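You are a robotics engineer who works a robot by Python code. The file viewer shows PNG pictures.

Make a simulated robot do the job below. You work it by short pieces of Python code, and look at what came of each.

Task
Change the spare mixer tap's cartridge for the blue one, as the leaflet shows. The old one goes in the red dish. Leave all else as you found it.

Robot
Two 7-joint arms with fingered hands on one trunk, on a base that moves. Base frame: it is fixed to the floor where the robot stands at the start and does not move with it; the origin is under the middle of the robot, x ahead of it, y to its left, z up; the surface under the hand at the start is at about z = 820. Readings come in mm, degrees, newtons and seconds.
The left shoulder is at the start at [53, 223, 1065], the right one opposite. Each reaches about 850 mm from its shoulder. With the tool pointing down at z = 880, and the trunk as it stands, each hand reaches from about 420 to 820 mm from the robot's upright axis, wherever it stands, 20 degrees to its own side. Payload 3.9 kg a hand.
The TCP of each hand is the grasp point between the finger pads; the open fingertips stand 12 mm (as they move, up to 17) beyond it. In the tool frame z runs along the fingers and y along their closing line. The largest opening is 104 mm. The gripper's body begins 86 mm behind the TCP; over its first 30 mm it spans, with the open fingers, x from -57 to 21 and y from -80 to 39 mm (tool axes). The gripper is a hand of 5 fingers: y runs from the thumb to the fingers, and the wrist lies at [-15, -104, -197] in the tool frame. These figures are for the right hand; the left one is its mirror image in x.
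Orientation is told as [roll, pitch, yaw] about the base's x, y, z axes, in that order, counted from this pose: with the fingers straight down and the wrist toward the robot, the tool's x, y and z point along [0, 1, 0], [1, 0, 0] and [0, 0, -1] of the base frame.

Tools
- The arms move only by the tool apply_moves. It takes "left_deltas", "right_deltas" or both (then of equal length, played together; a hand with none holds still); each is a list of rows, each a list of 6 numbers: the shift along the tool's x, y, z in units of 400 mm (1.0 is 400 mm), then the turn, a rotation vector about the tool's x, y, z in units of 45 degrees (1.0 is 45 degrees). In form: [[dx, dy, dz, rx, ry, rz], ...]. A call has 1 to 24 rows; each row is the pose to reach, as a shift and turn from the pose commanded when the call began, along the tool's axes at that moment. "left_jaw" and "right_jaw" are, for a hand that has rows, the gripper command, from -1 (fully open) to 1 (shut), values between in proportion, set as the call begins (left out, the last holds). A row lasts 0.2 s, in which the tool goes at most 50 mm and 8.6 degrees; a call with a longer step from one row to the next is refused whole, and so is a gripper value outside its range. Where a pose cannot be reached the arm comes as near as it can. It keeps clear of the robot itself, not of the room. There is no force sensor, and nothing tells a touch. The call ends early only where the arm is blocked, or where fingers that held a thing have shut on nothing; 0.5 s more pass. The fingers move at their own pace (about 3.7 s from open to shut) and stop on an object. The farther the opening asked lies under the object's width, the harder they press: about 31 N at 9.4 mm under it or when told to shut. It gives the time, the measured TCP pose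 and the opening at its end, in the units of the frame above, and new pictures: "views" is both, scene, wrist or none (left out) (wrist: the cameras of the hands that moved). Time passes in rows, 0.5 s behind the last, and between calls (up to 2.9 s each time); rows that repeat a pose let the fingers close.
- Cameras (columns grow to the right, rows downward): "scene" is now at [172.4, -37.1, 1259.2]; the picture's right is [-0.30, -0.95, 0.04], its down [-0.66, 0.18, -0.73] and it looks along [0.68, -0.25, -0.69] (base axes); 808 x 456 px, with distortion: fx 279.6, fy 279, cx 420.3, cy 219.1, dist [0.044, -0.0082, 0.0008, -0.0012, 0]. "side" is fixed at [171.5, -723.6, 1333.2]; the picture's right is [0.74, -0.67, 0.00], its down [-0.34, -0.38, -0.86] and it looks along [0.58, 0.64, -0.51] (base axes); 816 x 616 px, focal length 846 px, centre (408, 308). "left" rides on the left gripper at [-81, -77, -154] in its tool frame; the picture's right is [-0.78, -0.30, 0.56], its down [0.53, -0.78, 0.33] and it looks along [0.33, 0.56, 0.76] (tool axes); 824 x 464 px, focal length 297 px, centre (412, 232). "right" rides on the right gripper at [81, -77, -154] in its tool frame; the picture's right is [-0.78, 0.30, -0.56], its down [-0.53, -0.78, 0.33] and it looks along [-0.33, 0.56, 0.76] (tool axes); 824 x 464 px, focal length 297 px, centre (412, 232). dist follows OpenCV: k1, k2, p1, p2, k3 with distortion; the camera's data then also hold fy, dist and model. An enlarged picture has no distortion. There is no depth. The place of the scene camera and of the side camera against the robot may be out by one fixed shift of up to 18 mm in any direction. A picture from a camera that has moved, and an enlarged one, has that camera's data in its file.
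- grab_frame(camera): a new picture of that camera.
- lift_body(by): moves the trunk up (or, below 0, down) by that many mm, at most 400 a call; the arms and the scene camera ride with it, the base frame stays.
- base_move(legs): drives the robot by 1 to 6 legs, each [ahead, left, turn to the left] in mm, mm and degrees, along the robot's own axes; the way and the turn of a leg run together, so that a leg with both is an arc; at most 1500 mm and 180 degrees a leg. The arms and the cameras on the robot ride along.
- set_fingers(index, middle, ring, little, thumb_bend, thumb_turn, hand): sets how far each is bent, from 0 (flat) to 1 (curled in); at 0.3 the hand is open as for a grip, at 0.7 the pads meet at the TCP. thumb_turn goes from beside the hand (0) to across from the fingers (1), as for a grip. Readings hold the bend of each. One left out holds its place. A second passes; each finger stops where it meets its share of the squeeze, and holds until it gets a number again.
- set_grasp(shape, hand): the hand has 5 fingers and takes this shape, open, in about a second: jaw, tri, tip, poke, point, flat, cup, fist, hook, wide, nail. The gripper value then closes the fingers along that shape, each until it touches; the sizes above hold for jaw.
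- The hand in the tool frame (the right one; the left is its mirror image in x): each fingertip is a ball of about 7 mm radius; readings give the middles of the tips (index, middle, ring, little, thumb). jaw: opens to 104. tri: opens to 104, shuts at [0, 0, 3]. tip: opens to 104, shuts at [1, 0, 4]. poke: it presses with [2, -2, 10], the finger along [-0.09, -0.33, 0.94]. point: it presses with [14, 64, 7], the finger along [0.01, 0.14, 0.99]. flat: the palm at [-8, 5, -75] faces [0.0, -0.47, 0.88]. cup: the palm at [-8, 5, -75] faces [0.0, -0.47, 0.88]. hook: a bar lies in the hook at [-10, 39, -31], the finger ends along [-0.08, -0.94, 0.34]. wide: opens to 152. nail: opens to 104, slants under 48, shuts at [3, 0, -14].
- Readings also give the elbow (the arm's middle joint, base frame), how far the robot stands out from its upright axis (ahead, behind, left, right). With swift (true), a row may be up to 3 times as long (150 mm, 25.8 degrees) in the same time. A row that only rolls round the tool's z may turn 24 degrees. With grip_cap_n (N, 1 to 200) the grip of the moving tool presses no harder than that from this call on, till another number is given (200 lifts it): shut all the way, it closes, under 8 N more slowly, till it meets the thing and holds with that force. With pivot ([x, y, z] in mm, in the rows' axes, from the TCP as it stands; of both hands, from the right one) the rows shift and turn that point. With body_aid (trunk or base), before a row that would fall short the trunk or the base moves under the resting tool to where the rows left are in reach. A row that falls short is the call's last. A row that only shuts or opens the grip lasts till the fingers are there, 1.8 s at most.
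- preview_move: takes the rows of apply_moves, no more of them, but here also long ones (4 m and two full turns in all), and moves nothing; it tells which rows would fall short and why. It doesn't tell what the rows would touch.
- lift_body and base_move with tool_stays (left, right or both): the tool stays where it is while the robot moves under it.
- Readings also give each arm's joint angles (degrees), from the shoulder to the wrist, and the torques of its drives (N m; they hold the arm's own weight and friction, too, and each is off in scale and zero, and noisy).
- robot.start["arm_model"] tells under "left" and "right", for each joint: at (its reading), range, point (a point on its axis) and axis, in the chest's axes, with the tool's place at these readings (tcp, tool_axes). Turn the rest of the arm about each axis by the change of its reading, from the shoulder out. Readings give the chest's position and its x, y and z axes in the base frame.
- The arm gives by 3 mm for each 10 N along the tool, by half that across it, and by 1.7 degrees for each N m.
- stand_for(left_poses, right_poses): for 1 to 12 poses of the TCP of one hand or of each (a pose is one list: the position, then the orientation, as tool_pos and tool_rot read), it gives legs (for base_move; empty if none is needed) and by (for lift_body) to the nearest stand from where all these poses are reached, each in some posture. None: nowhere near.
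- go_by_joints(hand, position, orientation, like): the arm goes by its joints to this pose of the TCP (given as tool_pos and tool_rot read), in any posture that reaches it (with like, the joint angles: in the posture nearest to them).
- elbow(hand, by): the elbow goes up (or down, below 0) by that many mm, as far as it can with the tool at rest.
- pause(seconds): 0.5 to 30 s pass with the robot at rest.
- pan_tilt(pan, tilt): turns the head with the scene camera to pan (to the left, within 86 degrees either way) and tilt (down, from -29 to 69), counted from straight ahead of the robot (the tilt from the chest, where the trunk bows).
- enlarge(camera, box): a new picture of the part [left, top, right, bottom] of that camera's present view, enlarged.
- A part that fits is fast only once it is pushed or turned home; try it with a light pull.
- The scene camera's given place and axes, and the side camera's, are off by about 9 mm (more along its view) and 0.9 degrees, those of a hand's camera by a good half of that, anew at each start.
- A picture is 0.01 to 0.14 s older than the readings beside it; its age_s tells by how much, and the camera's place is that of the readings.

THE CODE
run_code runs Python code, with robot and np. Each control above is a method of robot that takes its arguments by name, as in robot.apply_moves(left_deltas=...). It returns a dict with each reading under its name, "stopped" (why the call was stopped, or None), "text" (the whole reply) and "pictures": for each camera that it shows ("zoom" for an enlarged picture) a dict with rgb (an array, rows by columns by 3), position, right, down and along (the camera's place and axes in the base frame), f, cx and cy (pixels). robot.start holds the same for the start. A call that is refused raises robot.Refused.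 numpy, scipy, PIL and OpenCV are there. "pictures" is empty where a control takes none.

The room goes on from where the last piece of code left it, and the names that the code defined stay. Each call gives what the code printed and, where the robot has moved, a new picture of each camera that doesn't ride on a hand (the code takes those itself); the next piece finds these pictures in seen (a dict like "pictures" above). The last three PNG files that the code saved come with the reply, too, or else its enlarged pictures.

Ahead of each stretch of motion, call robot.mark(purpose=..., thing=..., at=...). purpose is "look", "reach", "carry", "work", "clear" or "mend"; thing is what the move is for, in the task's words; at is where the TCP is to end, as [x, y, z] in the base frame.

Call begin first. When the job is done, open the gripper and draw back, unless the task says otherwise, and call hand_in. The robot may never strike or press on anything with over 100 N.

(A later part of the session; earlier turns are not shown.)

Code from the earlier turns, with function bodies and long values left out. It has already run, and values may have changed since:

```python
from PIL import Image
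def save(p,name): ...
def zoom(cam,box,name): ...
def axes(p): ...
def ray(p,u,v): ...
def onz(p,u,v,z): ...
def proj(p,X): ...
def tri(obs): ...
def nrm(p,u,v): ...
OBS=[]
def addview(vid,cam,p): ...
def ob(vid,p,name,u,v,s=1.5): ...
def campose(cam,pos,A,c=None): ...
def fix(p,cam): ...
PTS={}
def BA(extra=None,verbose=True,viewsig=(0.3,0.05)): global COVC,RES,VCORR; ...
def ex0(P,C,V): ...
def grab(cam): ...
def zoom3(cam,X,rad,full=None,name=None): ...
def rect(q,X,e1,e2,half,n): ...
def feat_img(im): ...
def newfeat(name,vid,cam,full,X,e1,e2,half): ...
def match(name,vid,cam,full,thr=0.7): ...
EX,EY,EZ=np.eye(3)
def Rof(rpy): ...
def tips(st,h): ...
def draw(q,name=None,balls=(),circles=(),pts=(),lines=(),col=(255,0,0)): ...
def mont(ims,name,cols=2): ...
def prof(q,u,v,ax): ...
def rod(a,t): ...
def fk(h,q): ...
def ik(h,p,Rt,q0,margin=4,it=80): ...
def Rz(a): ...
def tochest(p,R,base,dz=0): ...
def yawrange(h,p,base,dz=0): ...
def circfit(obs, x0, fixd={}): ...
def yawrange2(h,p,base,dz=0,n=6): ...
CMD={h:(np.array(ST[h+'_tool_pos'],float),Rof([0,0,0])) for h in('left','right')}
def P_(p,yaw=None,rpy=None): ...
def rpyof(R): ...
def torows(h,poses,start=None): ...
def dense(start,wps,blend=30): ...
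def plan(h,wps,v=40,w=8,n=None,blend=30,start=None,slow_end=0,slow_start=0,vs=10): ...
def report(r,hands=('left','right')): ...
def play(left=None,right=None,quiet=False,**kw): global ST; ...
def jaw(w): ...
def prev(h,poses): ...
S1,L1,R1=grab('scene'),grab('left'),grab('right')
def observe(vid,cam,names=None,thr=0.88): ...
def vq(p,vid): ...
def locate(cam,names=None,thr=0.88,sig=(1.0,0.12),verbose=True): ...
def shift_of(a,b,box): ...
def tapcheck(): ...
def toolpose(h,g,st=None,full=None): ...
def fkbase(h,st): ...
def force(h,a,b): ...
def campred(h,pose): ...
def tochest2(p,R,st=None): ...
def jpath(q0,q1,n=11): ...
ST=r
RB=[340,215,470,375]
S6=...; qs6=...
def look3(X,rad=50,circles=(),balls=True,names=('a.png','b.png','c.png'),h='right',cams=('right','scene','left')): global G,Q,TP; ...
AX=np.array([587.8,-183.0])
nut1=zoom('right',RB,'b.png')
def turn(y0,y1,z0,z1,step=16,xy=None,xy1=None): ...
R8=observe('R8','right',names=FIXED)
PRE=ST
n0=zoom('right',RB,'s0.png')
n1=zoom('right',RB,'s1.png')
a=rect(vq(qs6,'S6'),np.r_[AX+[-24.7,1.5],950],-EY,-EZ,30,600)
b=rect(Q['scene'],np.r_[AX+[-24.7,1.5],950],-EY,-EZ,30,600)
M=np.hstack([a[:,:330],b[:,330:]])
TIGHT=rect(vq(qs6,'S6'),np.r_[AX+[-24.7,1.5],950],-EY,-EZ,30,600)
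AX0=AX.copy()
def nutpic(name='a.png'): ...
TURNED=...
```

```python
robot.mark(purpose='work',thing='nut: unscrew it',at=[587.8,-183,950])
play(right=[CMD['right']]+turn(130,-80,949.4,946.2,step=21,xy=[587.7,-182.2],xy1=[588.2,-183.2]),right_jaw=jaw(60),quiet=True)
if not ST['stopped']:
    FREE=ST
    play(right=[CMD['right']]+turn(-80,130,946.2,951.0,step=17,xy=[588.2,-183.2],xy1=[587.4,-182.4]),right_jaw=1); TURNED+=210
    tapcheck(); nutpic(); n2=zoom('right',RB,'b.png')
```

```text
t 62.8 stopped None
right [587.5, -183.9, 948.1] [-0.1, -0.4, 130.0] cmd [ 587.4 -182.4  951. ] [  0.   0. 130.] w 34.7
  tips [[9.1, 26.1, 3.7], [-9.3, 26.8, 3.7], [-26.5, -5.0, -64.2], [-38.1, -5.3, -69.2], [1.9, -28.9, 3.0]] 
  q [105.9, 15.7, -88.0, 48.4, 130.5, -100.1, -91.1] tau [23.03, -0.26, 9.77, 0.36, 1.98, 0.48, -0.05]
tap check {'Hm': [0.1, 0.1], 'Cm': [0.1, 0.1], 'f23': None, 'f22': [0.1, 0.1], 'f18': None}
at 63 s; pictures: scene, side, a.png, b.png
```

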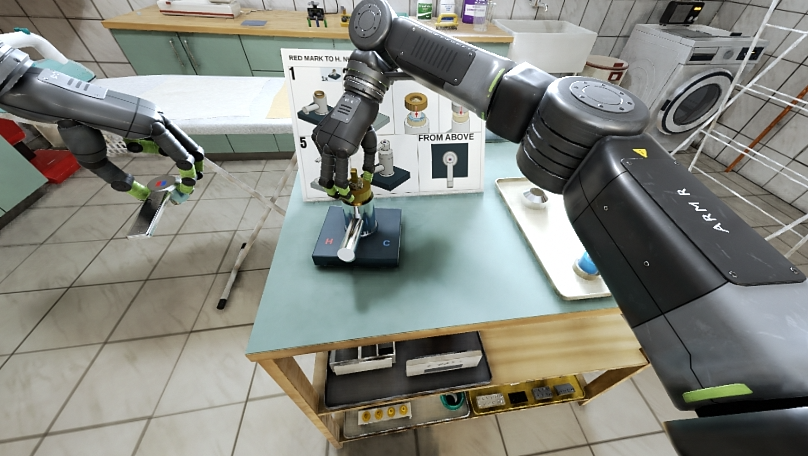

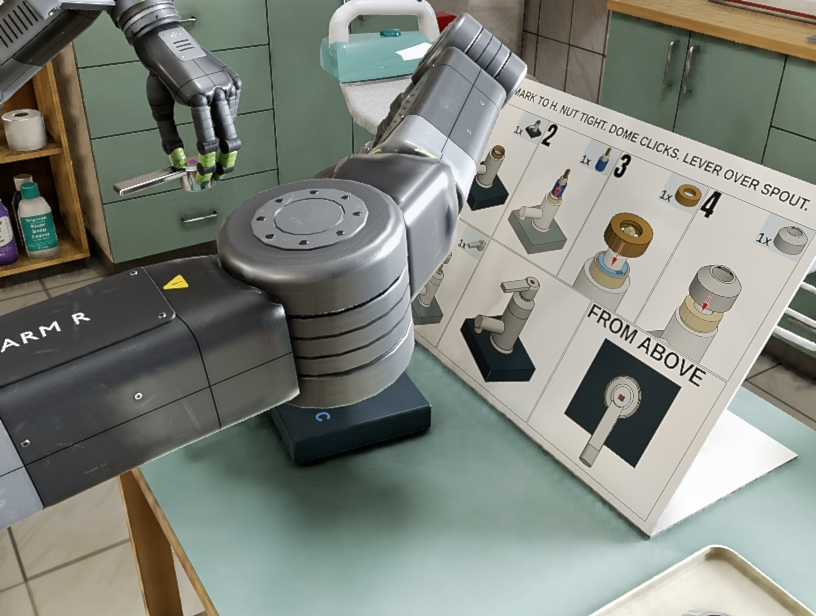

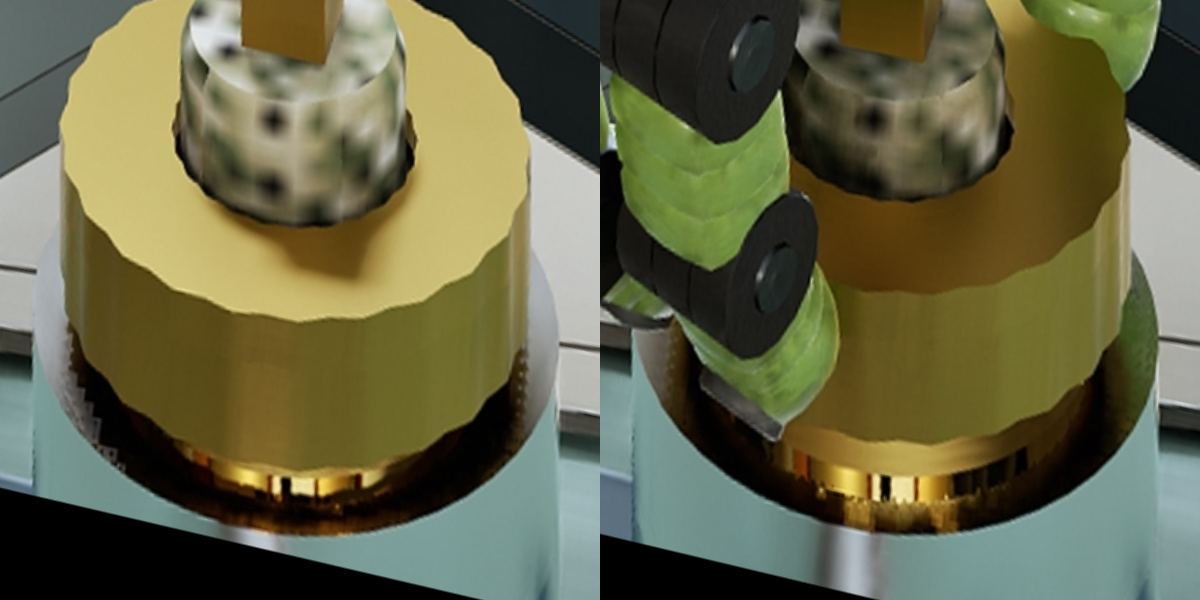

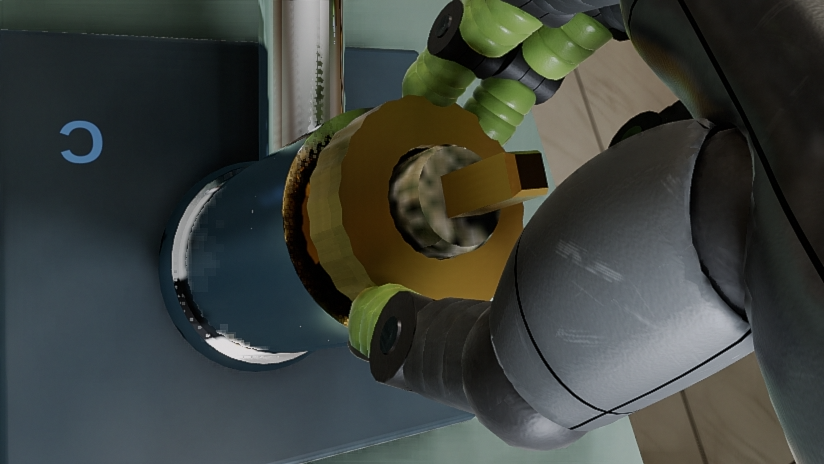

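```python
robot.mark(purpose='work',thing='nut: unscrew it',at=[587.8,-183,951])
play(right=[CMD['right']]+turn(130,-80,950.8,947.2,step=21,xy=[587.4,-182.4],xy1=[589.0,-183.2]),right_jaw=jaw(60))
gR=locate('right'); p,R=toolpose('right',gR); print('tool',p,rpyof(R),'axis in tool',R.T@(np.r_[AX,943.5]-p)); n3=zoom('right',RB,'c.png')
if not ST['stopped'] and np.linalg.norm(p[:2]-AX)<1.8:
    FREE=ST
    play(right=[CMD['right']]+turn(-80,130,947.2,952.2,step=17,xy=[589.0,-183.2],xy1=[587.2,-182.6]),right_jaw=1); TURNED+=210
    tapcheck(); nutpic(); n2=zoom('right',RB,'b.png')
```

```text
t 66.7 stopped None
right [588.5, -182.8, 947.8] [0.0, 0.1, -80.0] cmd [ 589.  -183.2  947.2] [  0.   0. -80.] w 60.4
  tips [[9.1, 36.2, 3.9], [-8.5, 37.7, 3.9], [-25.0, -6.6, -55.0], [-36.9, -7.9, -62.0], [0.3, -37.8, 2.8]] 
  q [126.2, 1.6, -118.9, 70.5, 101.5, -103.6, 137.0] tau [18.06, 2.48, 5.66, -3.91, -0.6, -0.63, 0.03]
right located by 7 shift [-0.4  0.3  0.4] rot [-0.04, -0.12, -0.03] rms 0.45
tool [ 588.3 -182.2  948. ] [  0.1   0.2 -80. ] axis in tool [-0.7  0.7  4.5]
t 70.9 stopped None
right [587.5, -183.6, 950.8] [0.1, 0.2, 129.9] cmd [ 587.2 -182.6  952.2] [  0.   0. 130.] w 35.6
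  tips [[10.0, 26.1, 4.3], [-8.5, 26.8, 3.8], [-25.5, -4.6, -66.1], [-37.7, -5.8, -71.2], [1.7, -28.5, 2.9]] 
  q [106.1, 15.5, -88.0, 48.4, 129.9, -100.2, -90.8] tau [23.59, 0.28, 9.16, -0.96, 1.46, 0.44, -0.13]
tap check {'Hm': [0.1, 0.1], 'Cm': [0.1, -0.0], 'f23': None, 'f22': [0.0, 0.0], 'f18': None}
at 71 s; pictures: scene, side, c.png, a.png, b.png
```

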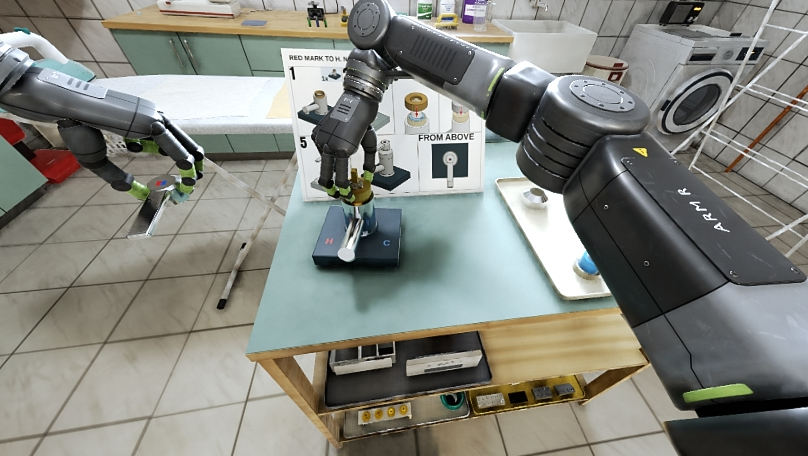

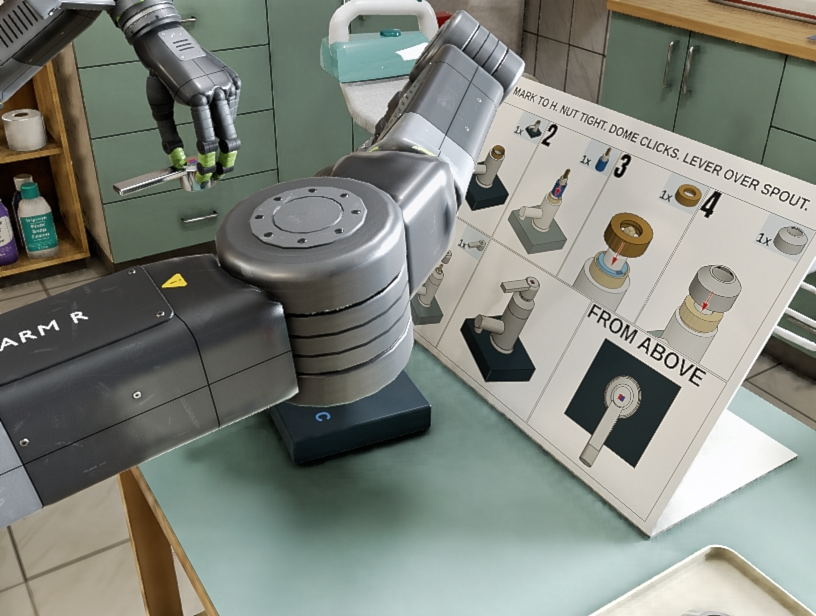

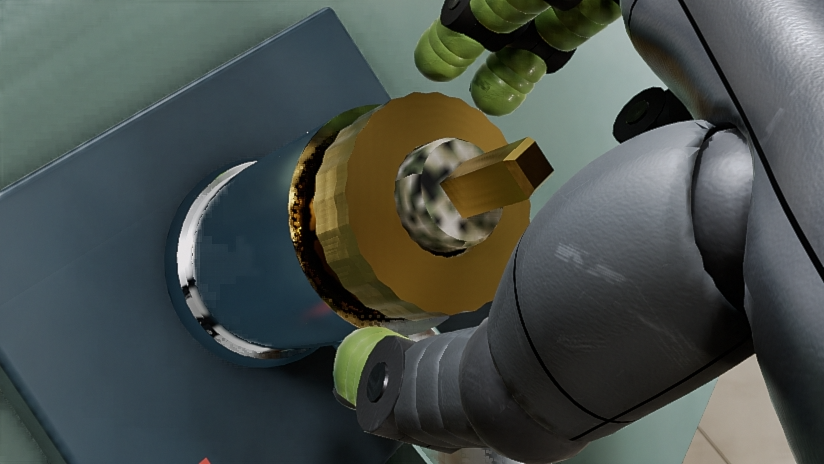

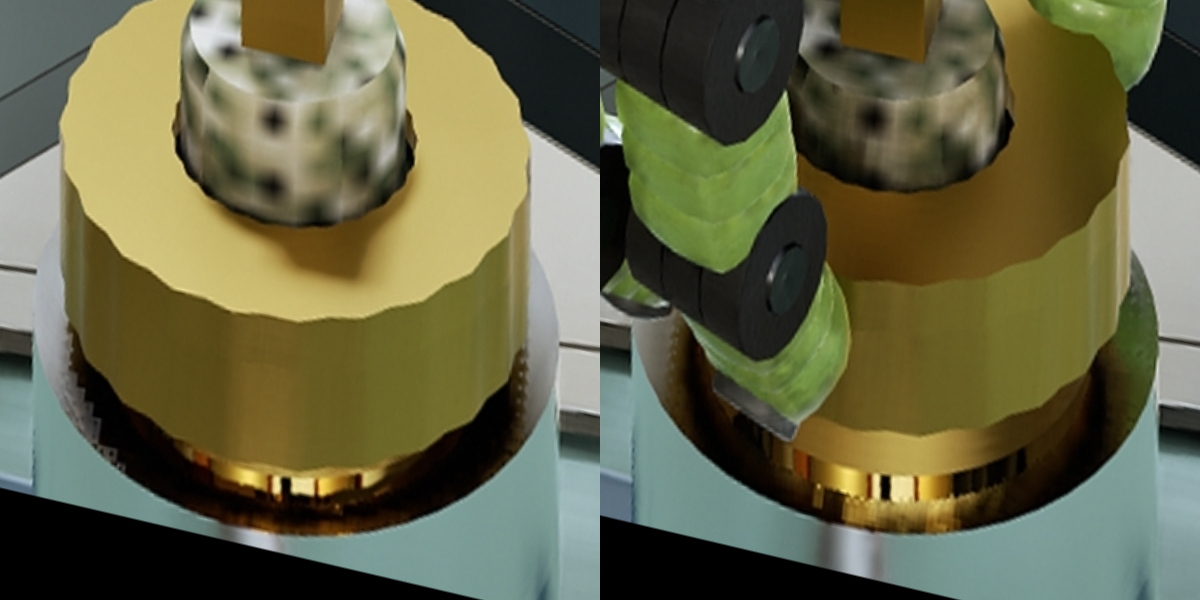

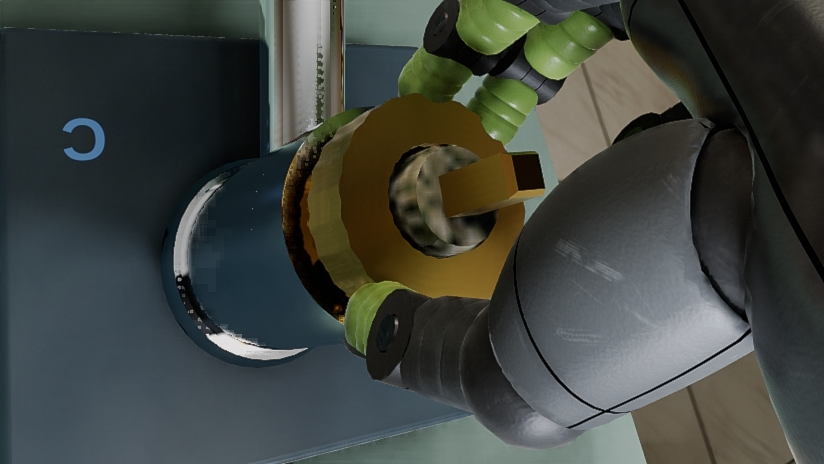

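```python
def stroke_off(z):
    global TURNED,FREE
    robot.mark(purpose='work',thing='nut: unscrew it',at=[587.8,-183,z+4])
    play(right=[CMD['right']]+turn(130,-80,CMD['right'][0][2],z,step=21,xy=[587.2,-182.6],xy1=[588.8,-183.4]),right_jaw=jaw(60),quiet=True)
    if not ST['stopped']:
        FREE=ST
        play(right=[CMD['right']]+turn(-80,130,z,z+5,step=17,xy=[588.8,-183.4],xy1=[587.2,-182.6]),right_jaw=1); TURNED+=210
        tapcheck(); nutpic(); zoom('right',RB,'b.png'); print(TURNED)
stroke_off(948.0)
```

```text
t 79.3 stopped None
right [586.9, -185.3, 948.9] [0.5, -0.1, 129.9] cmd [ 587.2 -182.6  953. ] [  0.   0. 130.] w 33.9
  tips [[10.2, 26.1, 4.6], [-8.9, 26.6, 4.2], [-25.0, -3.8, -65.7], [-37.2, -5.4, -69.9], [-0.8, -29.2, 2.7]] 
  q [105.7, 15.4, -87.2, 48.2, 129.5, -100.9, -90.3] tau [24.6, -0.18, 10.12, -0.87, 1.82, 0.72, -0.12]
tap check {'Hm': [0.1, 0.0], 'Cm': [0.1, -0.0], 'f23': None, 'f22': [0.0, 0.0], 'f18': None}
1030
at 79 s; pictures: scene, side, a.png, b.png
```

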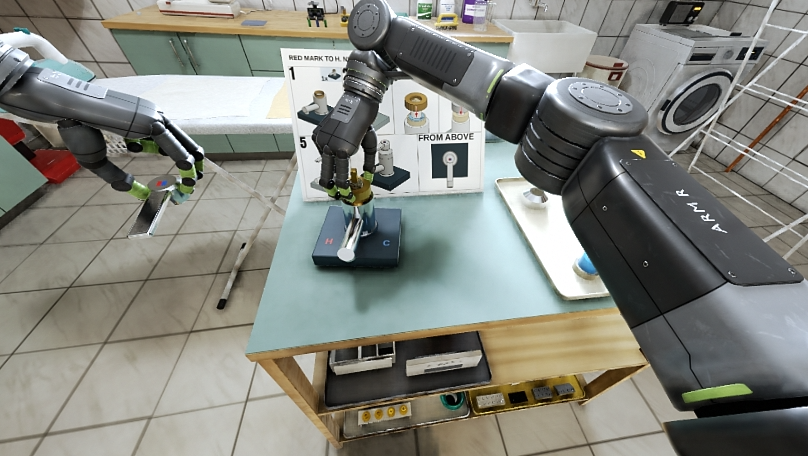

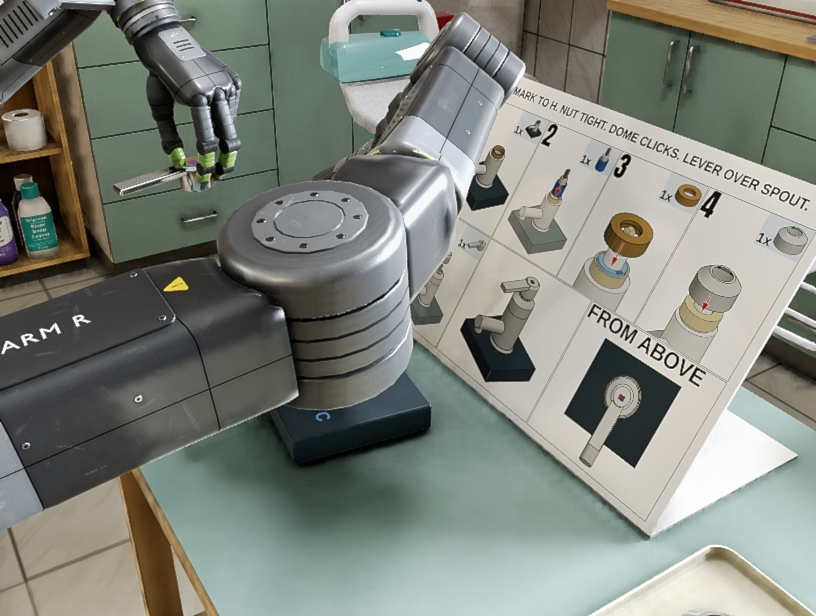

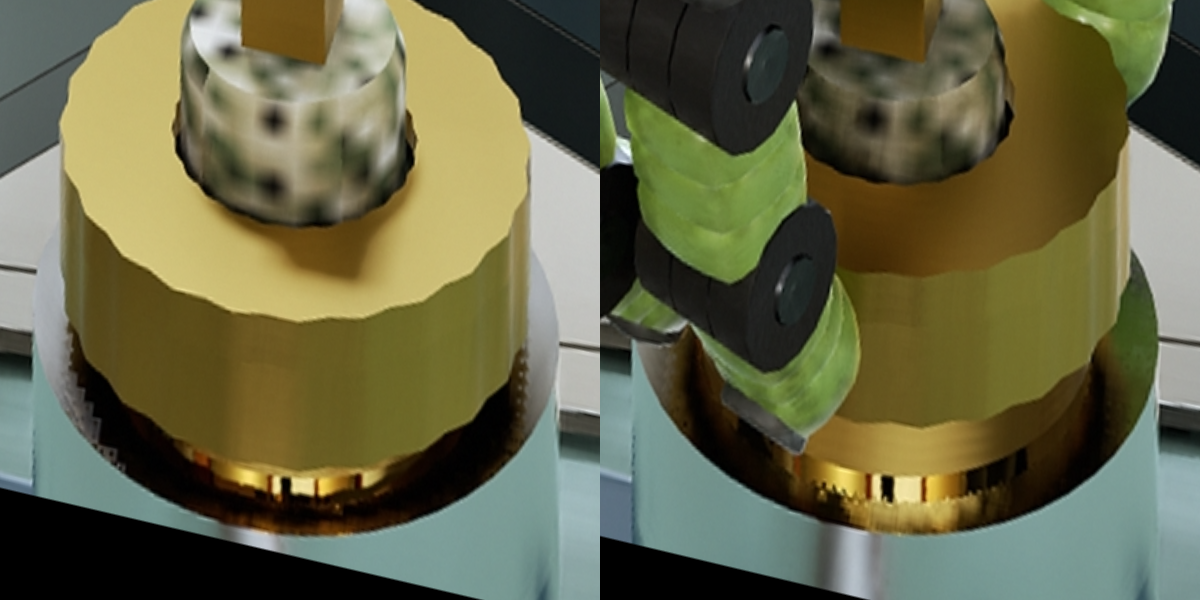

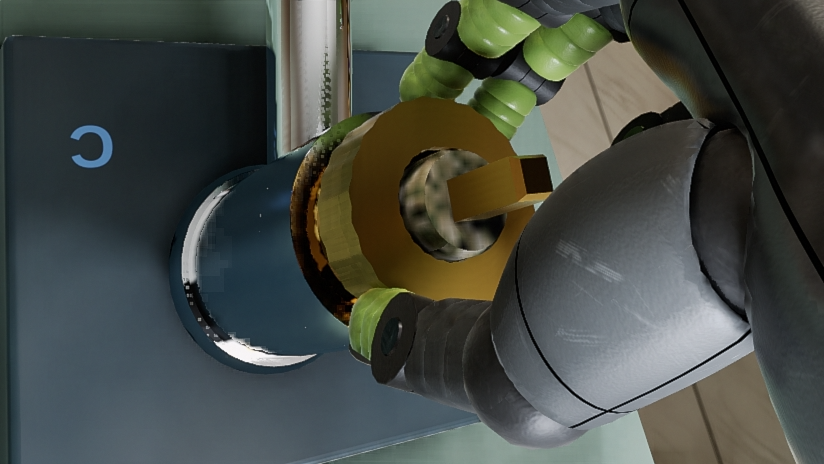

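```python
stroke_off(949.2)
```

```text
t 87.7 stopped None
right [587.2, -182.4, 955.2] [0.3, -0.2, 130.1] cmd [ 587.2 -182.6  954.2] [  0.   0. 130.] w 34.4
  tips [[8.7, 26.5, 2.7], [-10.9, 26.8, 4.1], [-24.6, -4.7, -64.7], [-37.7, -5.7, -71.0], [0.8, -29.5, 2.5]] 
  q [106.2, 15.1, -87.2, 47.5, 129.9, -101.3, -90.7] tau [21.12, 0.31, 6.73, -0.69, 0.86, -0.09, 0.17]
tap check {'Hm': [0.0, 0.0], 'Cm': [0.0, -0.0], 'f23': None, 'f22': [0.0, 0.0], 'f18': None}
1240
at 88 s; pictures: scene, side, a.png, b.png
```

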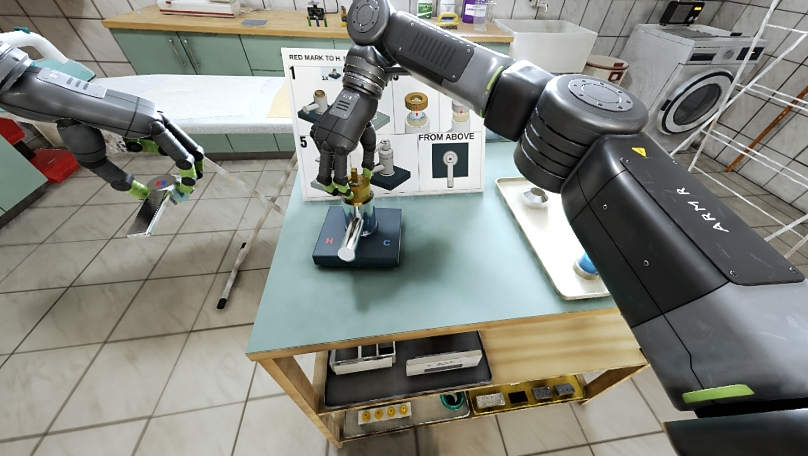

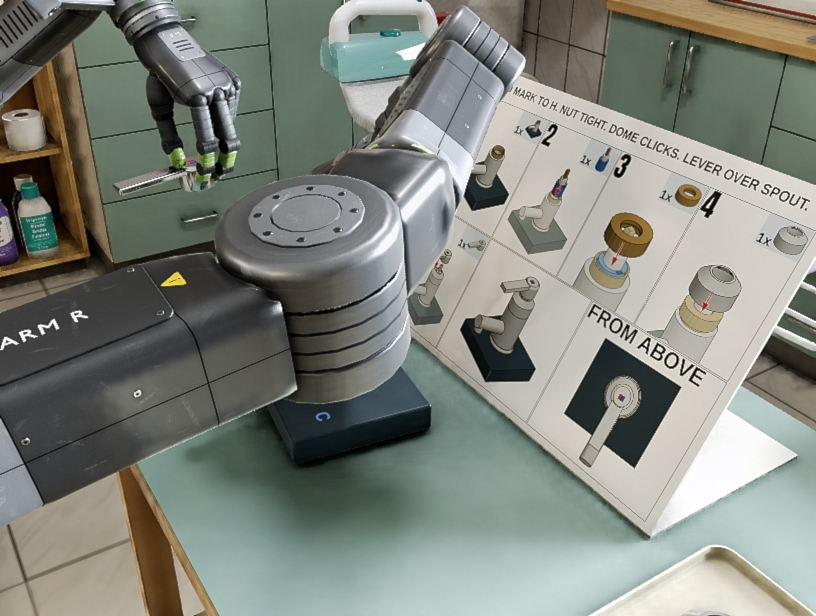

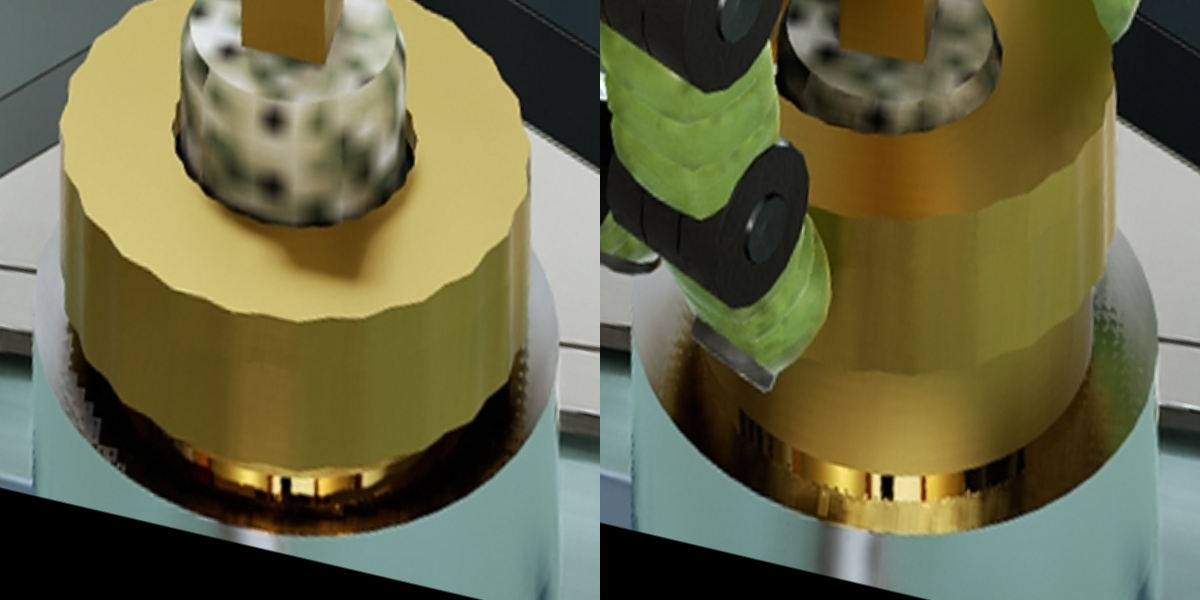

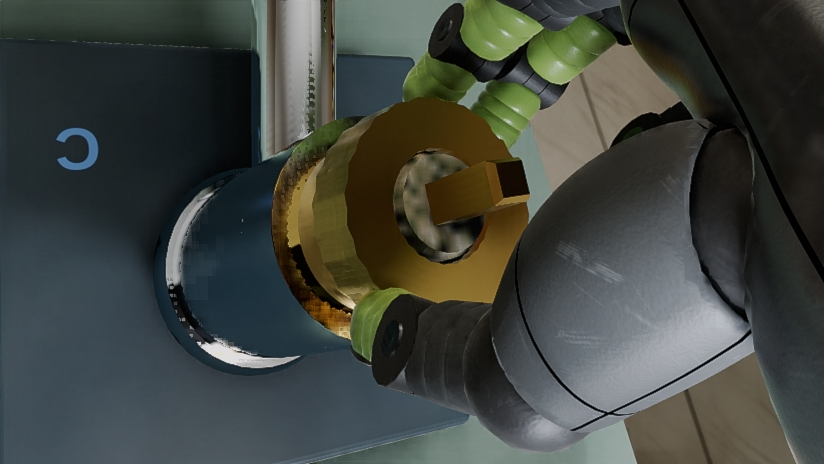

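```python
NP=np.array([490.,-660.])
robot.mark(purpose='carry',thing='nut: set it on the tray',at=[490,-660,838])
ps=plan('right',[P_([587.2,-183.4,1018],130),P_([550,-400,1000],80),P_(np.r_[NP,925],35),P_(np.r_[NP,837.8],35)],v=45,blend=20,slow_start=20,slow_end=10,vs=9); print(len(ps))
pv=robot.preview_move(right_deltas=torows('right',ps))['text']; print(pv)
if 'every row' in pv:
    play(right=ps)
    n5=zoom('right',RB,'a.png')
    gS=locate('scene'); gL=locate('left')
    qs9=gS(zoom3('scene',np.r_[AX,950],45)); draw(qs9,'b.png')
    ql9=gL(zoom3('left',np.r_[AX,950],45)); draw(ql9,'c.png')
```

```text
21
every row is in reach
right fingertips at the last pose, as now bent (base frame): [[506.0, -638.0, 834.0], [518.0, -653.0, 834.0], [500.0, -683.0, 903.0], [506.0, -694.0, 909.0], [466.0, -677.0, 835.0]]
t 92.3 stopped None
right [489.3, -663.0, 838.7] [0.1, -0.1, 35.2] cmd [ 490.  -660.   837.8] [ 0.  0. 35.] w 33.5
  tips [[9.9, 25.2, 3.8], [-7.9, 26.9, 3.5], [-25.0, -3.8, -65.6], [-37.7, -5.7, -71.0], [1.1, -29.4, 3.0]] 
  q [97.1, 86.9, -93.9, 76.4, 120.9, -60.7, -55.0] tau [6.86, 1.66, 8.31, -0.67, 0.38, 0.28, 0.01]
scene located by 26 shift [ 0.   0.  -0.1] rot [-0.0, 0.01, 0.0] rms 0.18
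left located by 16 shift [-1.3  1.   0.2] rot [-0.04, -0.02, 0.07] rms 0.34
at 92 s; pictures: scene, side, a.png, b.png, c.png
```

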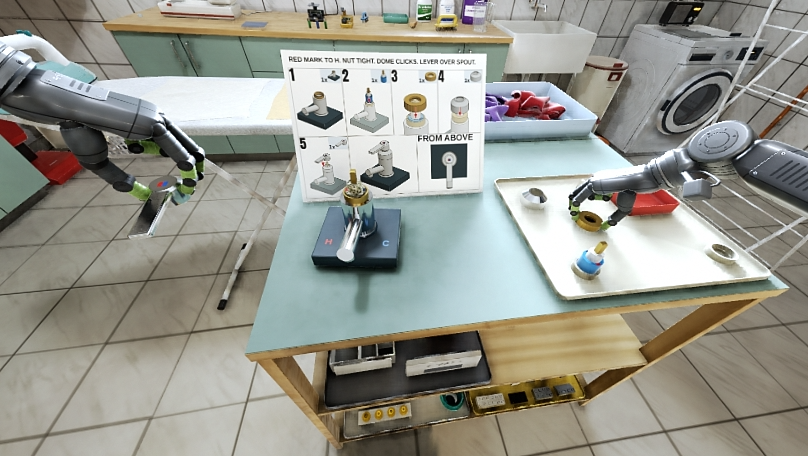

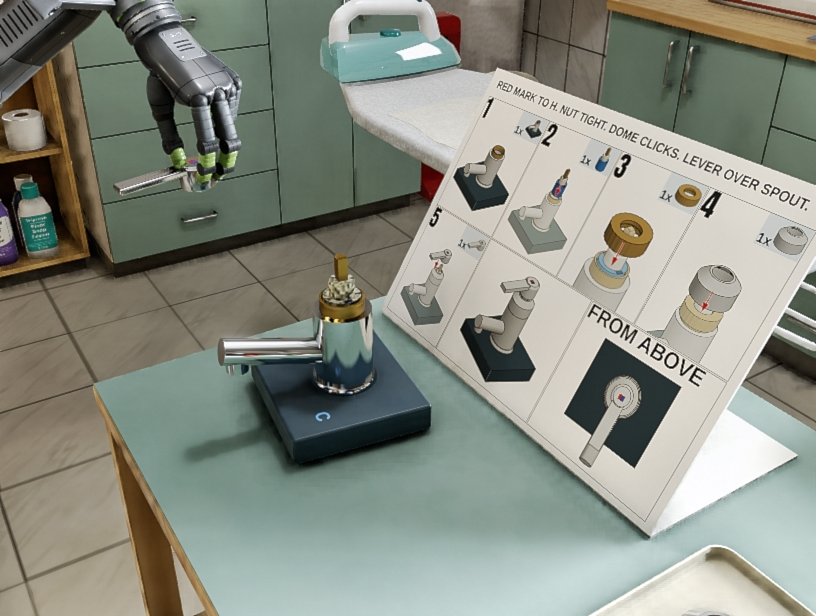

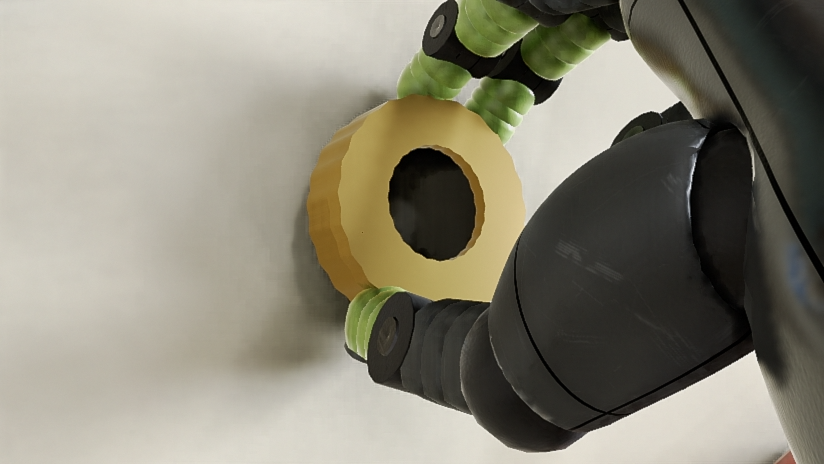

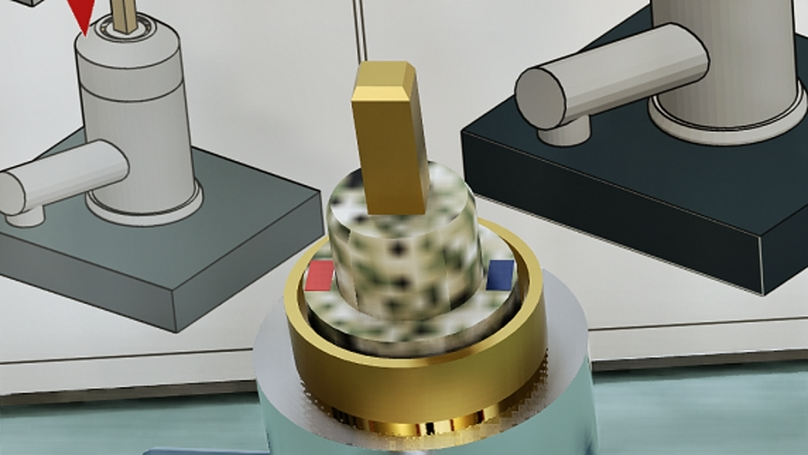

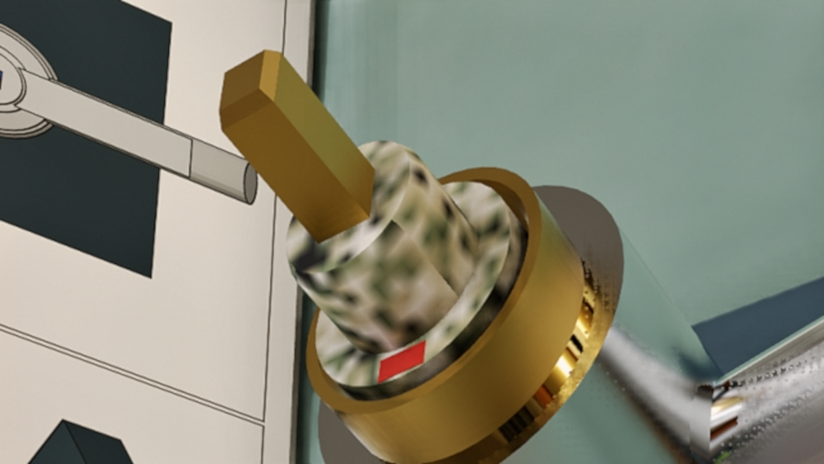

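```python
red_old=tri([(qs9,319,275),(ql9,402,362)]); print('red',red_old); blue_old=onz(qs9,501,275,red_old[0][2]); d=red_old[0]-blue_old; print('blue',blue_old,'dir',np.degrees(np.arctan2(d[1],d[0])))
d=PTS['Hm']-PTS['Cm']; print('H dir',np.degrees(np.arctan2(d[1],d[0])))
print('collar',circfit([(qs9,[(284,295),(300,338),(350,362),(410,367),(470,356),(525,320),(543,280),(520,240)]),(ql9,[(306,355),(320,398),(365,414),(440,385),(505,322),(541,230),(520,178),(480,166)])],[587,-182,941,20]))
print('cart top',circfit([(qs9,[(304,285),(320,318),(360,338),(410,342),(470,326),(510,295),(519,265)]),(ql9,[(316,340),(330,375),(365,387),(430,359),(485,295),(511,225),(490,188)])],[587,-182,944,17]))
print('stem',tri([(qs9,386,73),(ql9,243,76)]))
qd9=zoom3('side',np.r_[AX,950],45)
q=vq(S6,'S6'); q1=vq(R1,'R1')
print('dish',tri([(q,680,203),(q1,506,411)]),[onz(q,u,v,856) for u,v in [(608,181),(648,177),(680,203),(637,205)]])
NUT_PARK=CMD['right']
robot.mark(purpose='clear',thing='nut',at=[490,-660,900])
play(right=[CMD['right']],right_jaw=jaw(60),quiet=True); n6=zoom('right',RB,'s0.png')
robot.mark(purpose='reach',thing='old cartridge',at=[588,-182.3,956.5])
PSI=-62; off=Rof([0,0,PSI])@np.array([0,-1.0,0]); CP=np.r_[AX+[0.5,-0.5],0]+off
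ps=plan('right',[P_(np.r_[NP,935],35),P_([550,-380,1015],-20),P_(CP+[0,0,1030],-56),P_(CP+[0,0,956.3],PSI)],v=45,blend=25,slow_end=10); print(len(ps))
pv=robot.preview_move(right_deltas=torows('right',ps))['text']; print(pv)
if 'every row' in pv:
    play(right=ps)
    look3(np.r_[AX,958],rad=48,cams=('right','scene'))
    mont([draw(n5),draw(n6)],'c.png',cols=1)
```

```text
red (array([ 592. , -168.1,  943.5]), [0.0, 0.0])
blue [ 584.2 -197.   943.5] dir 74.94205296474854
H dir 71.38021162655242
collar (array([ 587.7, -182.7,  941.3,   21.2]), 0.42)
cart top (array([ 588.3, -182.8,  943.3,   17.5]), 0.7)
stem (array([ 587.9, -183.2,  983.3]), [0.0, 0.0])
dish (array([ 464.7, -874.1,  854.6]), [0.7, 0.7]) [array([ 574.1, -778.9,  856. ]), array([ 561. , -890.1,  856. ]), array([ 464.1, -870.7,  856. ]), array([ 484.7, -770.7,  856. ])]
18
every row is in reach
right fingertips at the last pose, as now bent (base frame): [[613.0, -211.0, 952.0], [599.0, -220.0, 952.0], [562.0, -188.0, 1011.0], [551.0, -193.0, 1018.0], [570.0, -149.0, 953.0]]
t 99.4 stopped None
right [588.1, -182.4, 956.6] [0.1, 0.2, -61.8] cmd [ 587.8 -182.6  956.3] [  0.   0. -62.] w 60.2
  tips [[9.0, 36.8, 3.8], [-7.4, 38.2, 3.7], [-24.9, -6.7, -54.9], [-37.3, -7.9, -61.9], [-0.3, -38.1, 3.4]] 
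  q [124.1, 8.8, -109.8, 80.8, 88.3, -102.3, 126.3] tau [17.16, 2.24, 6.87, -3.13, -0.69, -0.43, 0.02]
right located by 10 shift [-1.4 -0.4  0. ] rot [-0.02, -0.04, 0.1] rms 0.43
scene located by 9 shift [ 0.  0. -0.] rot [0.0, 0.0, 0.0] rms 0.11
tool [ 586.7 -182.6  956.5] [  0.2   0.2 -61.9]
at 99 s; pictures: scene, side, a.png, b.png, c.png
```

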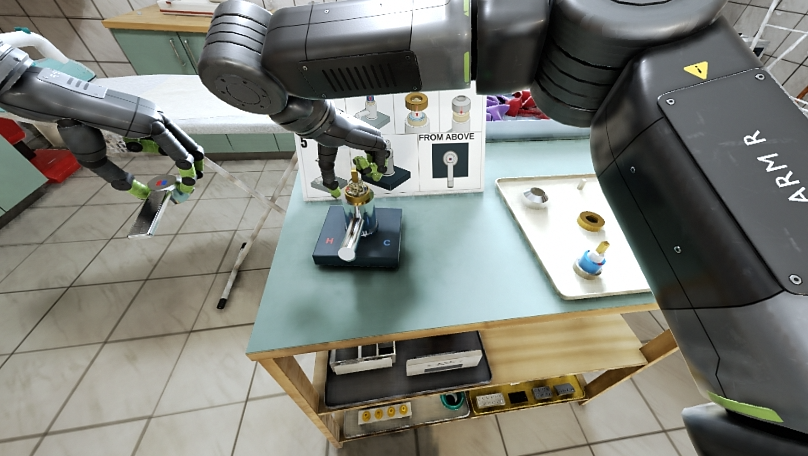

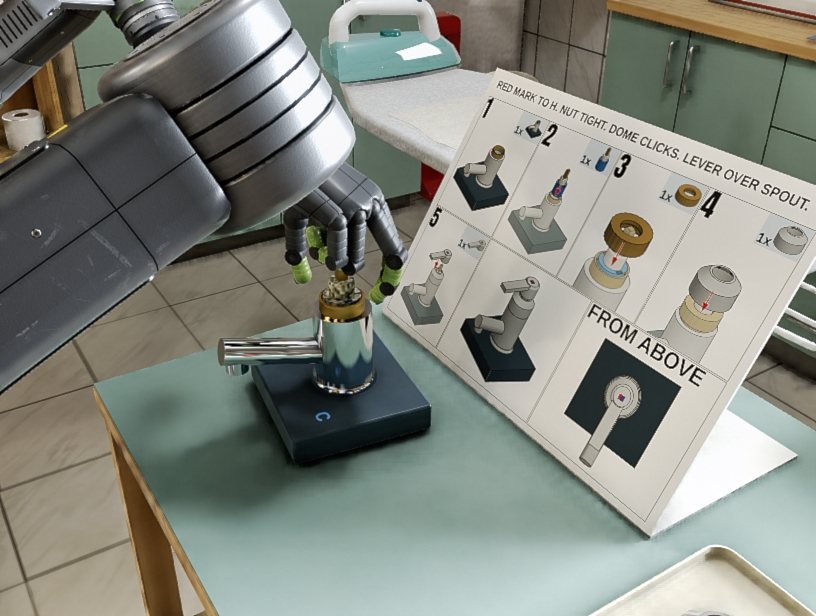

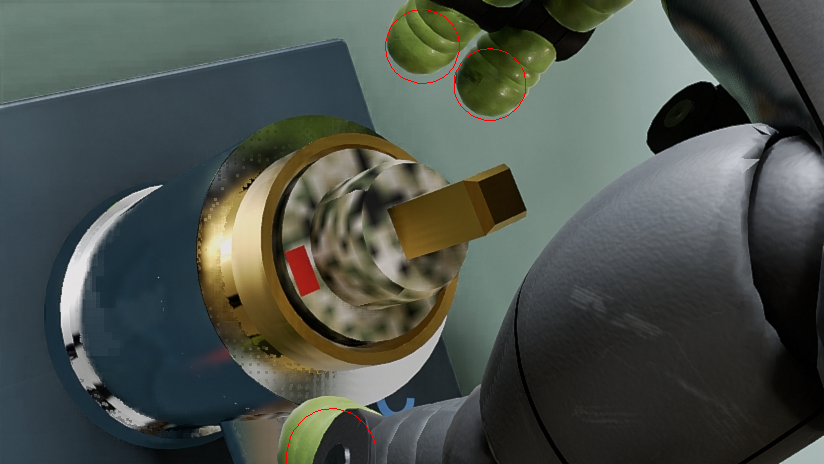

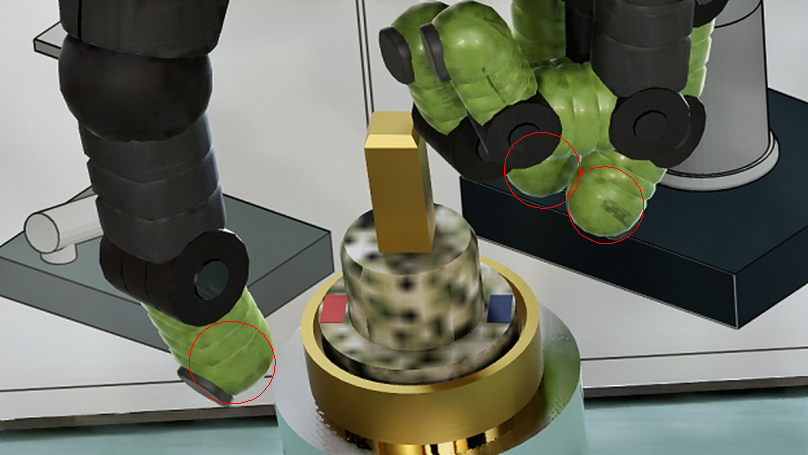

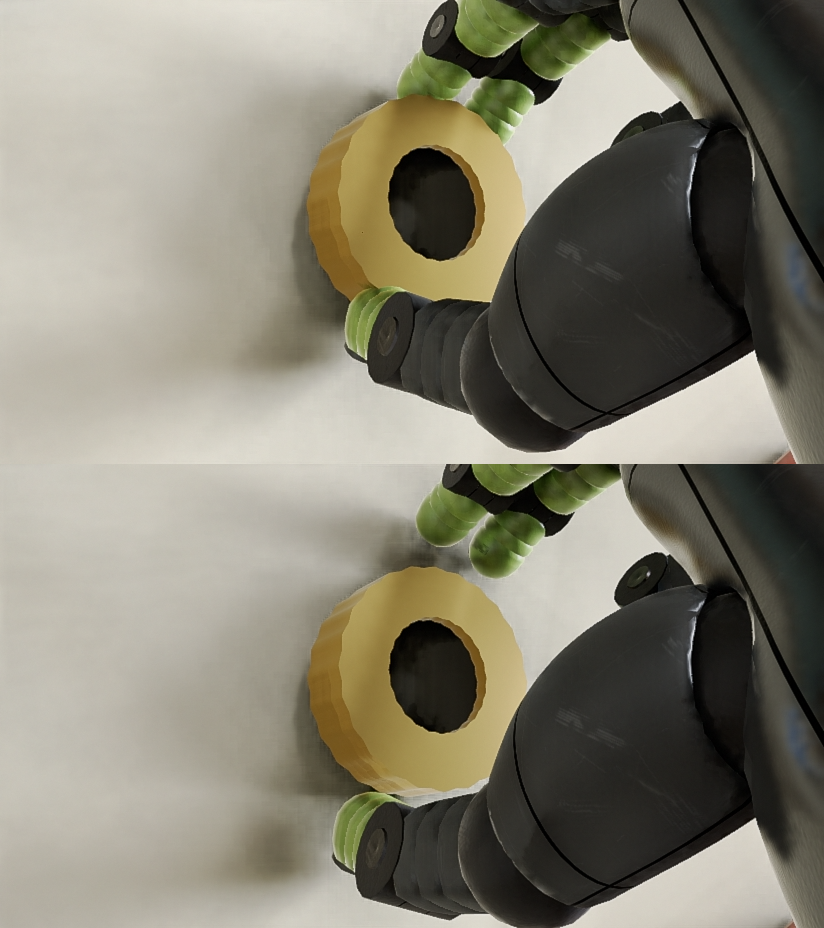

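```python
FREE=ST
CP=CMD['right'][0]+Rof([0,0,PSI])@np.array([1.2,0,0]); CP[2]=0
robot.mark(purpose='work',thing='old cartridge: pull it out',at=(CP+[0,0,1010]).tolist())
play(right=[P_(CP+[0,0,956.3],PSI)]*9,right_jaw=1,grip_cap_n=20)
print(force('right',FREE,ST))
c_ref=zoom('right',RB,'s0.png'); gR=locate('right'); CART_POSE=toolpose('right',gR); print(CART_POSE[0],rpyof(CART_POSE[1]))
play(right=plan('right',[P_(CP+[0,0,1008],PSI)],v=7))
c1=zoom('right',RB,'s1.png'); tapcheck()
look3(np.r_[AX,975],rad=60,cams=('right','scene','side'),names=('s0.png','a.png','b.png'),balls=False)
mont([draw(c_ref),draw(c1)],'c.png',cols=1)
```

```text
t 101.8 stopped None
right [589.4, -181.8, 956.8] [0.0, 0.2, -61.8] cmd [ 588.9 -182.1  956.3] [  0.   0. -62.] w 17.2
  tips [[8.3, 12.5, 2.5], [-8.9, 14.5, 4.0], [-24.9, -7.0, -58.1], [-36.2, -7.6, -64.5], [-0.8, -16.4, 2.6]] 
  q [124.0, 8.5, -109.8, 80.4, 88.3, -102.3, 126.1] tau [17.45, 1.49, 7.18, -3.12, -0.67, -0.47, 0.14]
('hand pushes (N, Nm z)', [-0.37, 0.69, 1.02, -0.13], '+-', [0.35, 0.39, 0.76, 0.06])
right located by 10 shift [-0.4  0.8  1.8] rot [-0.01, 0.02, -0.0] rms 0.46
[ 589.  -181.   958.6] [ -0.    0.2 -61.8]
t 103.8 stopped None
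right [587.8, -181.4, 1008.6] [0.0, 0.3, -61.8] cmd [ 588.9 -182.1 1008. ] [  0.   0. -62.] w 15.9
  tips [[8.2, 12.1, 4.3], [-8.9, 14.5, 4.0], [-25.1, -3.7, -65.7], [-36.7, -6.2, -70.2], [-1.1, -16.7, 3.3]] 
  q [128.6, 8.0, -108.1, 76.9, 91.1, -105.4, 121.5] tau [18.04, 2.7, 6.97, -3.43, -0.69, -0.51, 0.15]
tap check {'Hm': [0.0, 0.1], 'Cm': [0.0, 0.1], 'f23': [-0.0, 0.1], 'f22': [0.0, 0.1], 'f18': [-0.0, 0.1]}
right located by 12 shift [-0.5  0.5  0.1] rot [-0.01, -0.03, -0.0] rms 0.3
scene located by 19 shift [ 0.   0.1 -0. ] rot [0.01, 0.0, 0.0] rms 0.13
side located by 26 shift [-0.1  0.1  0.1] rot [-0.01, 0.01, 0.0] rms 0.13
tool [ 587.4 -180.8 1008.6] [  0.    0.3 -61.8]
at 104 s; pictures: scene, side, a.png, b.png, c.png
```

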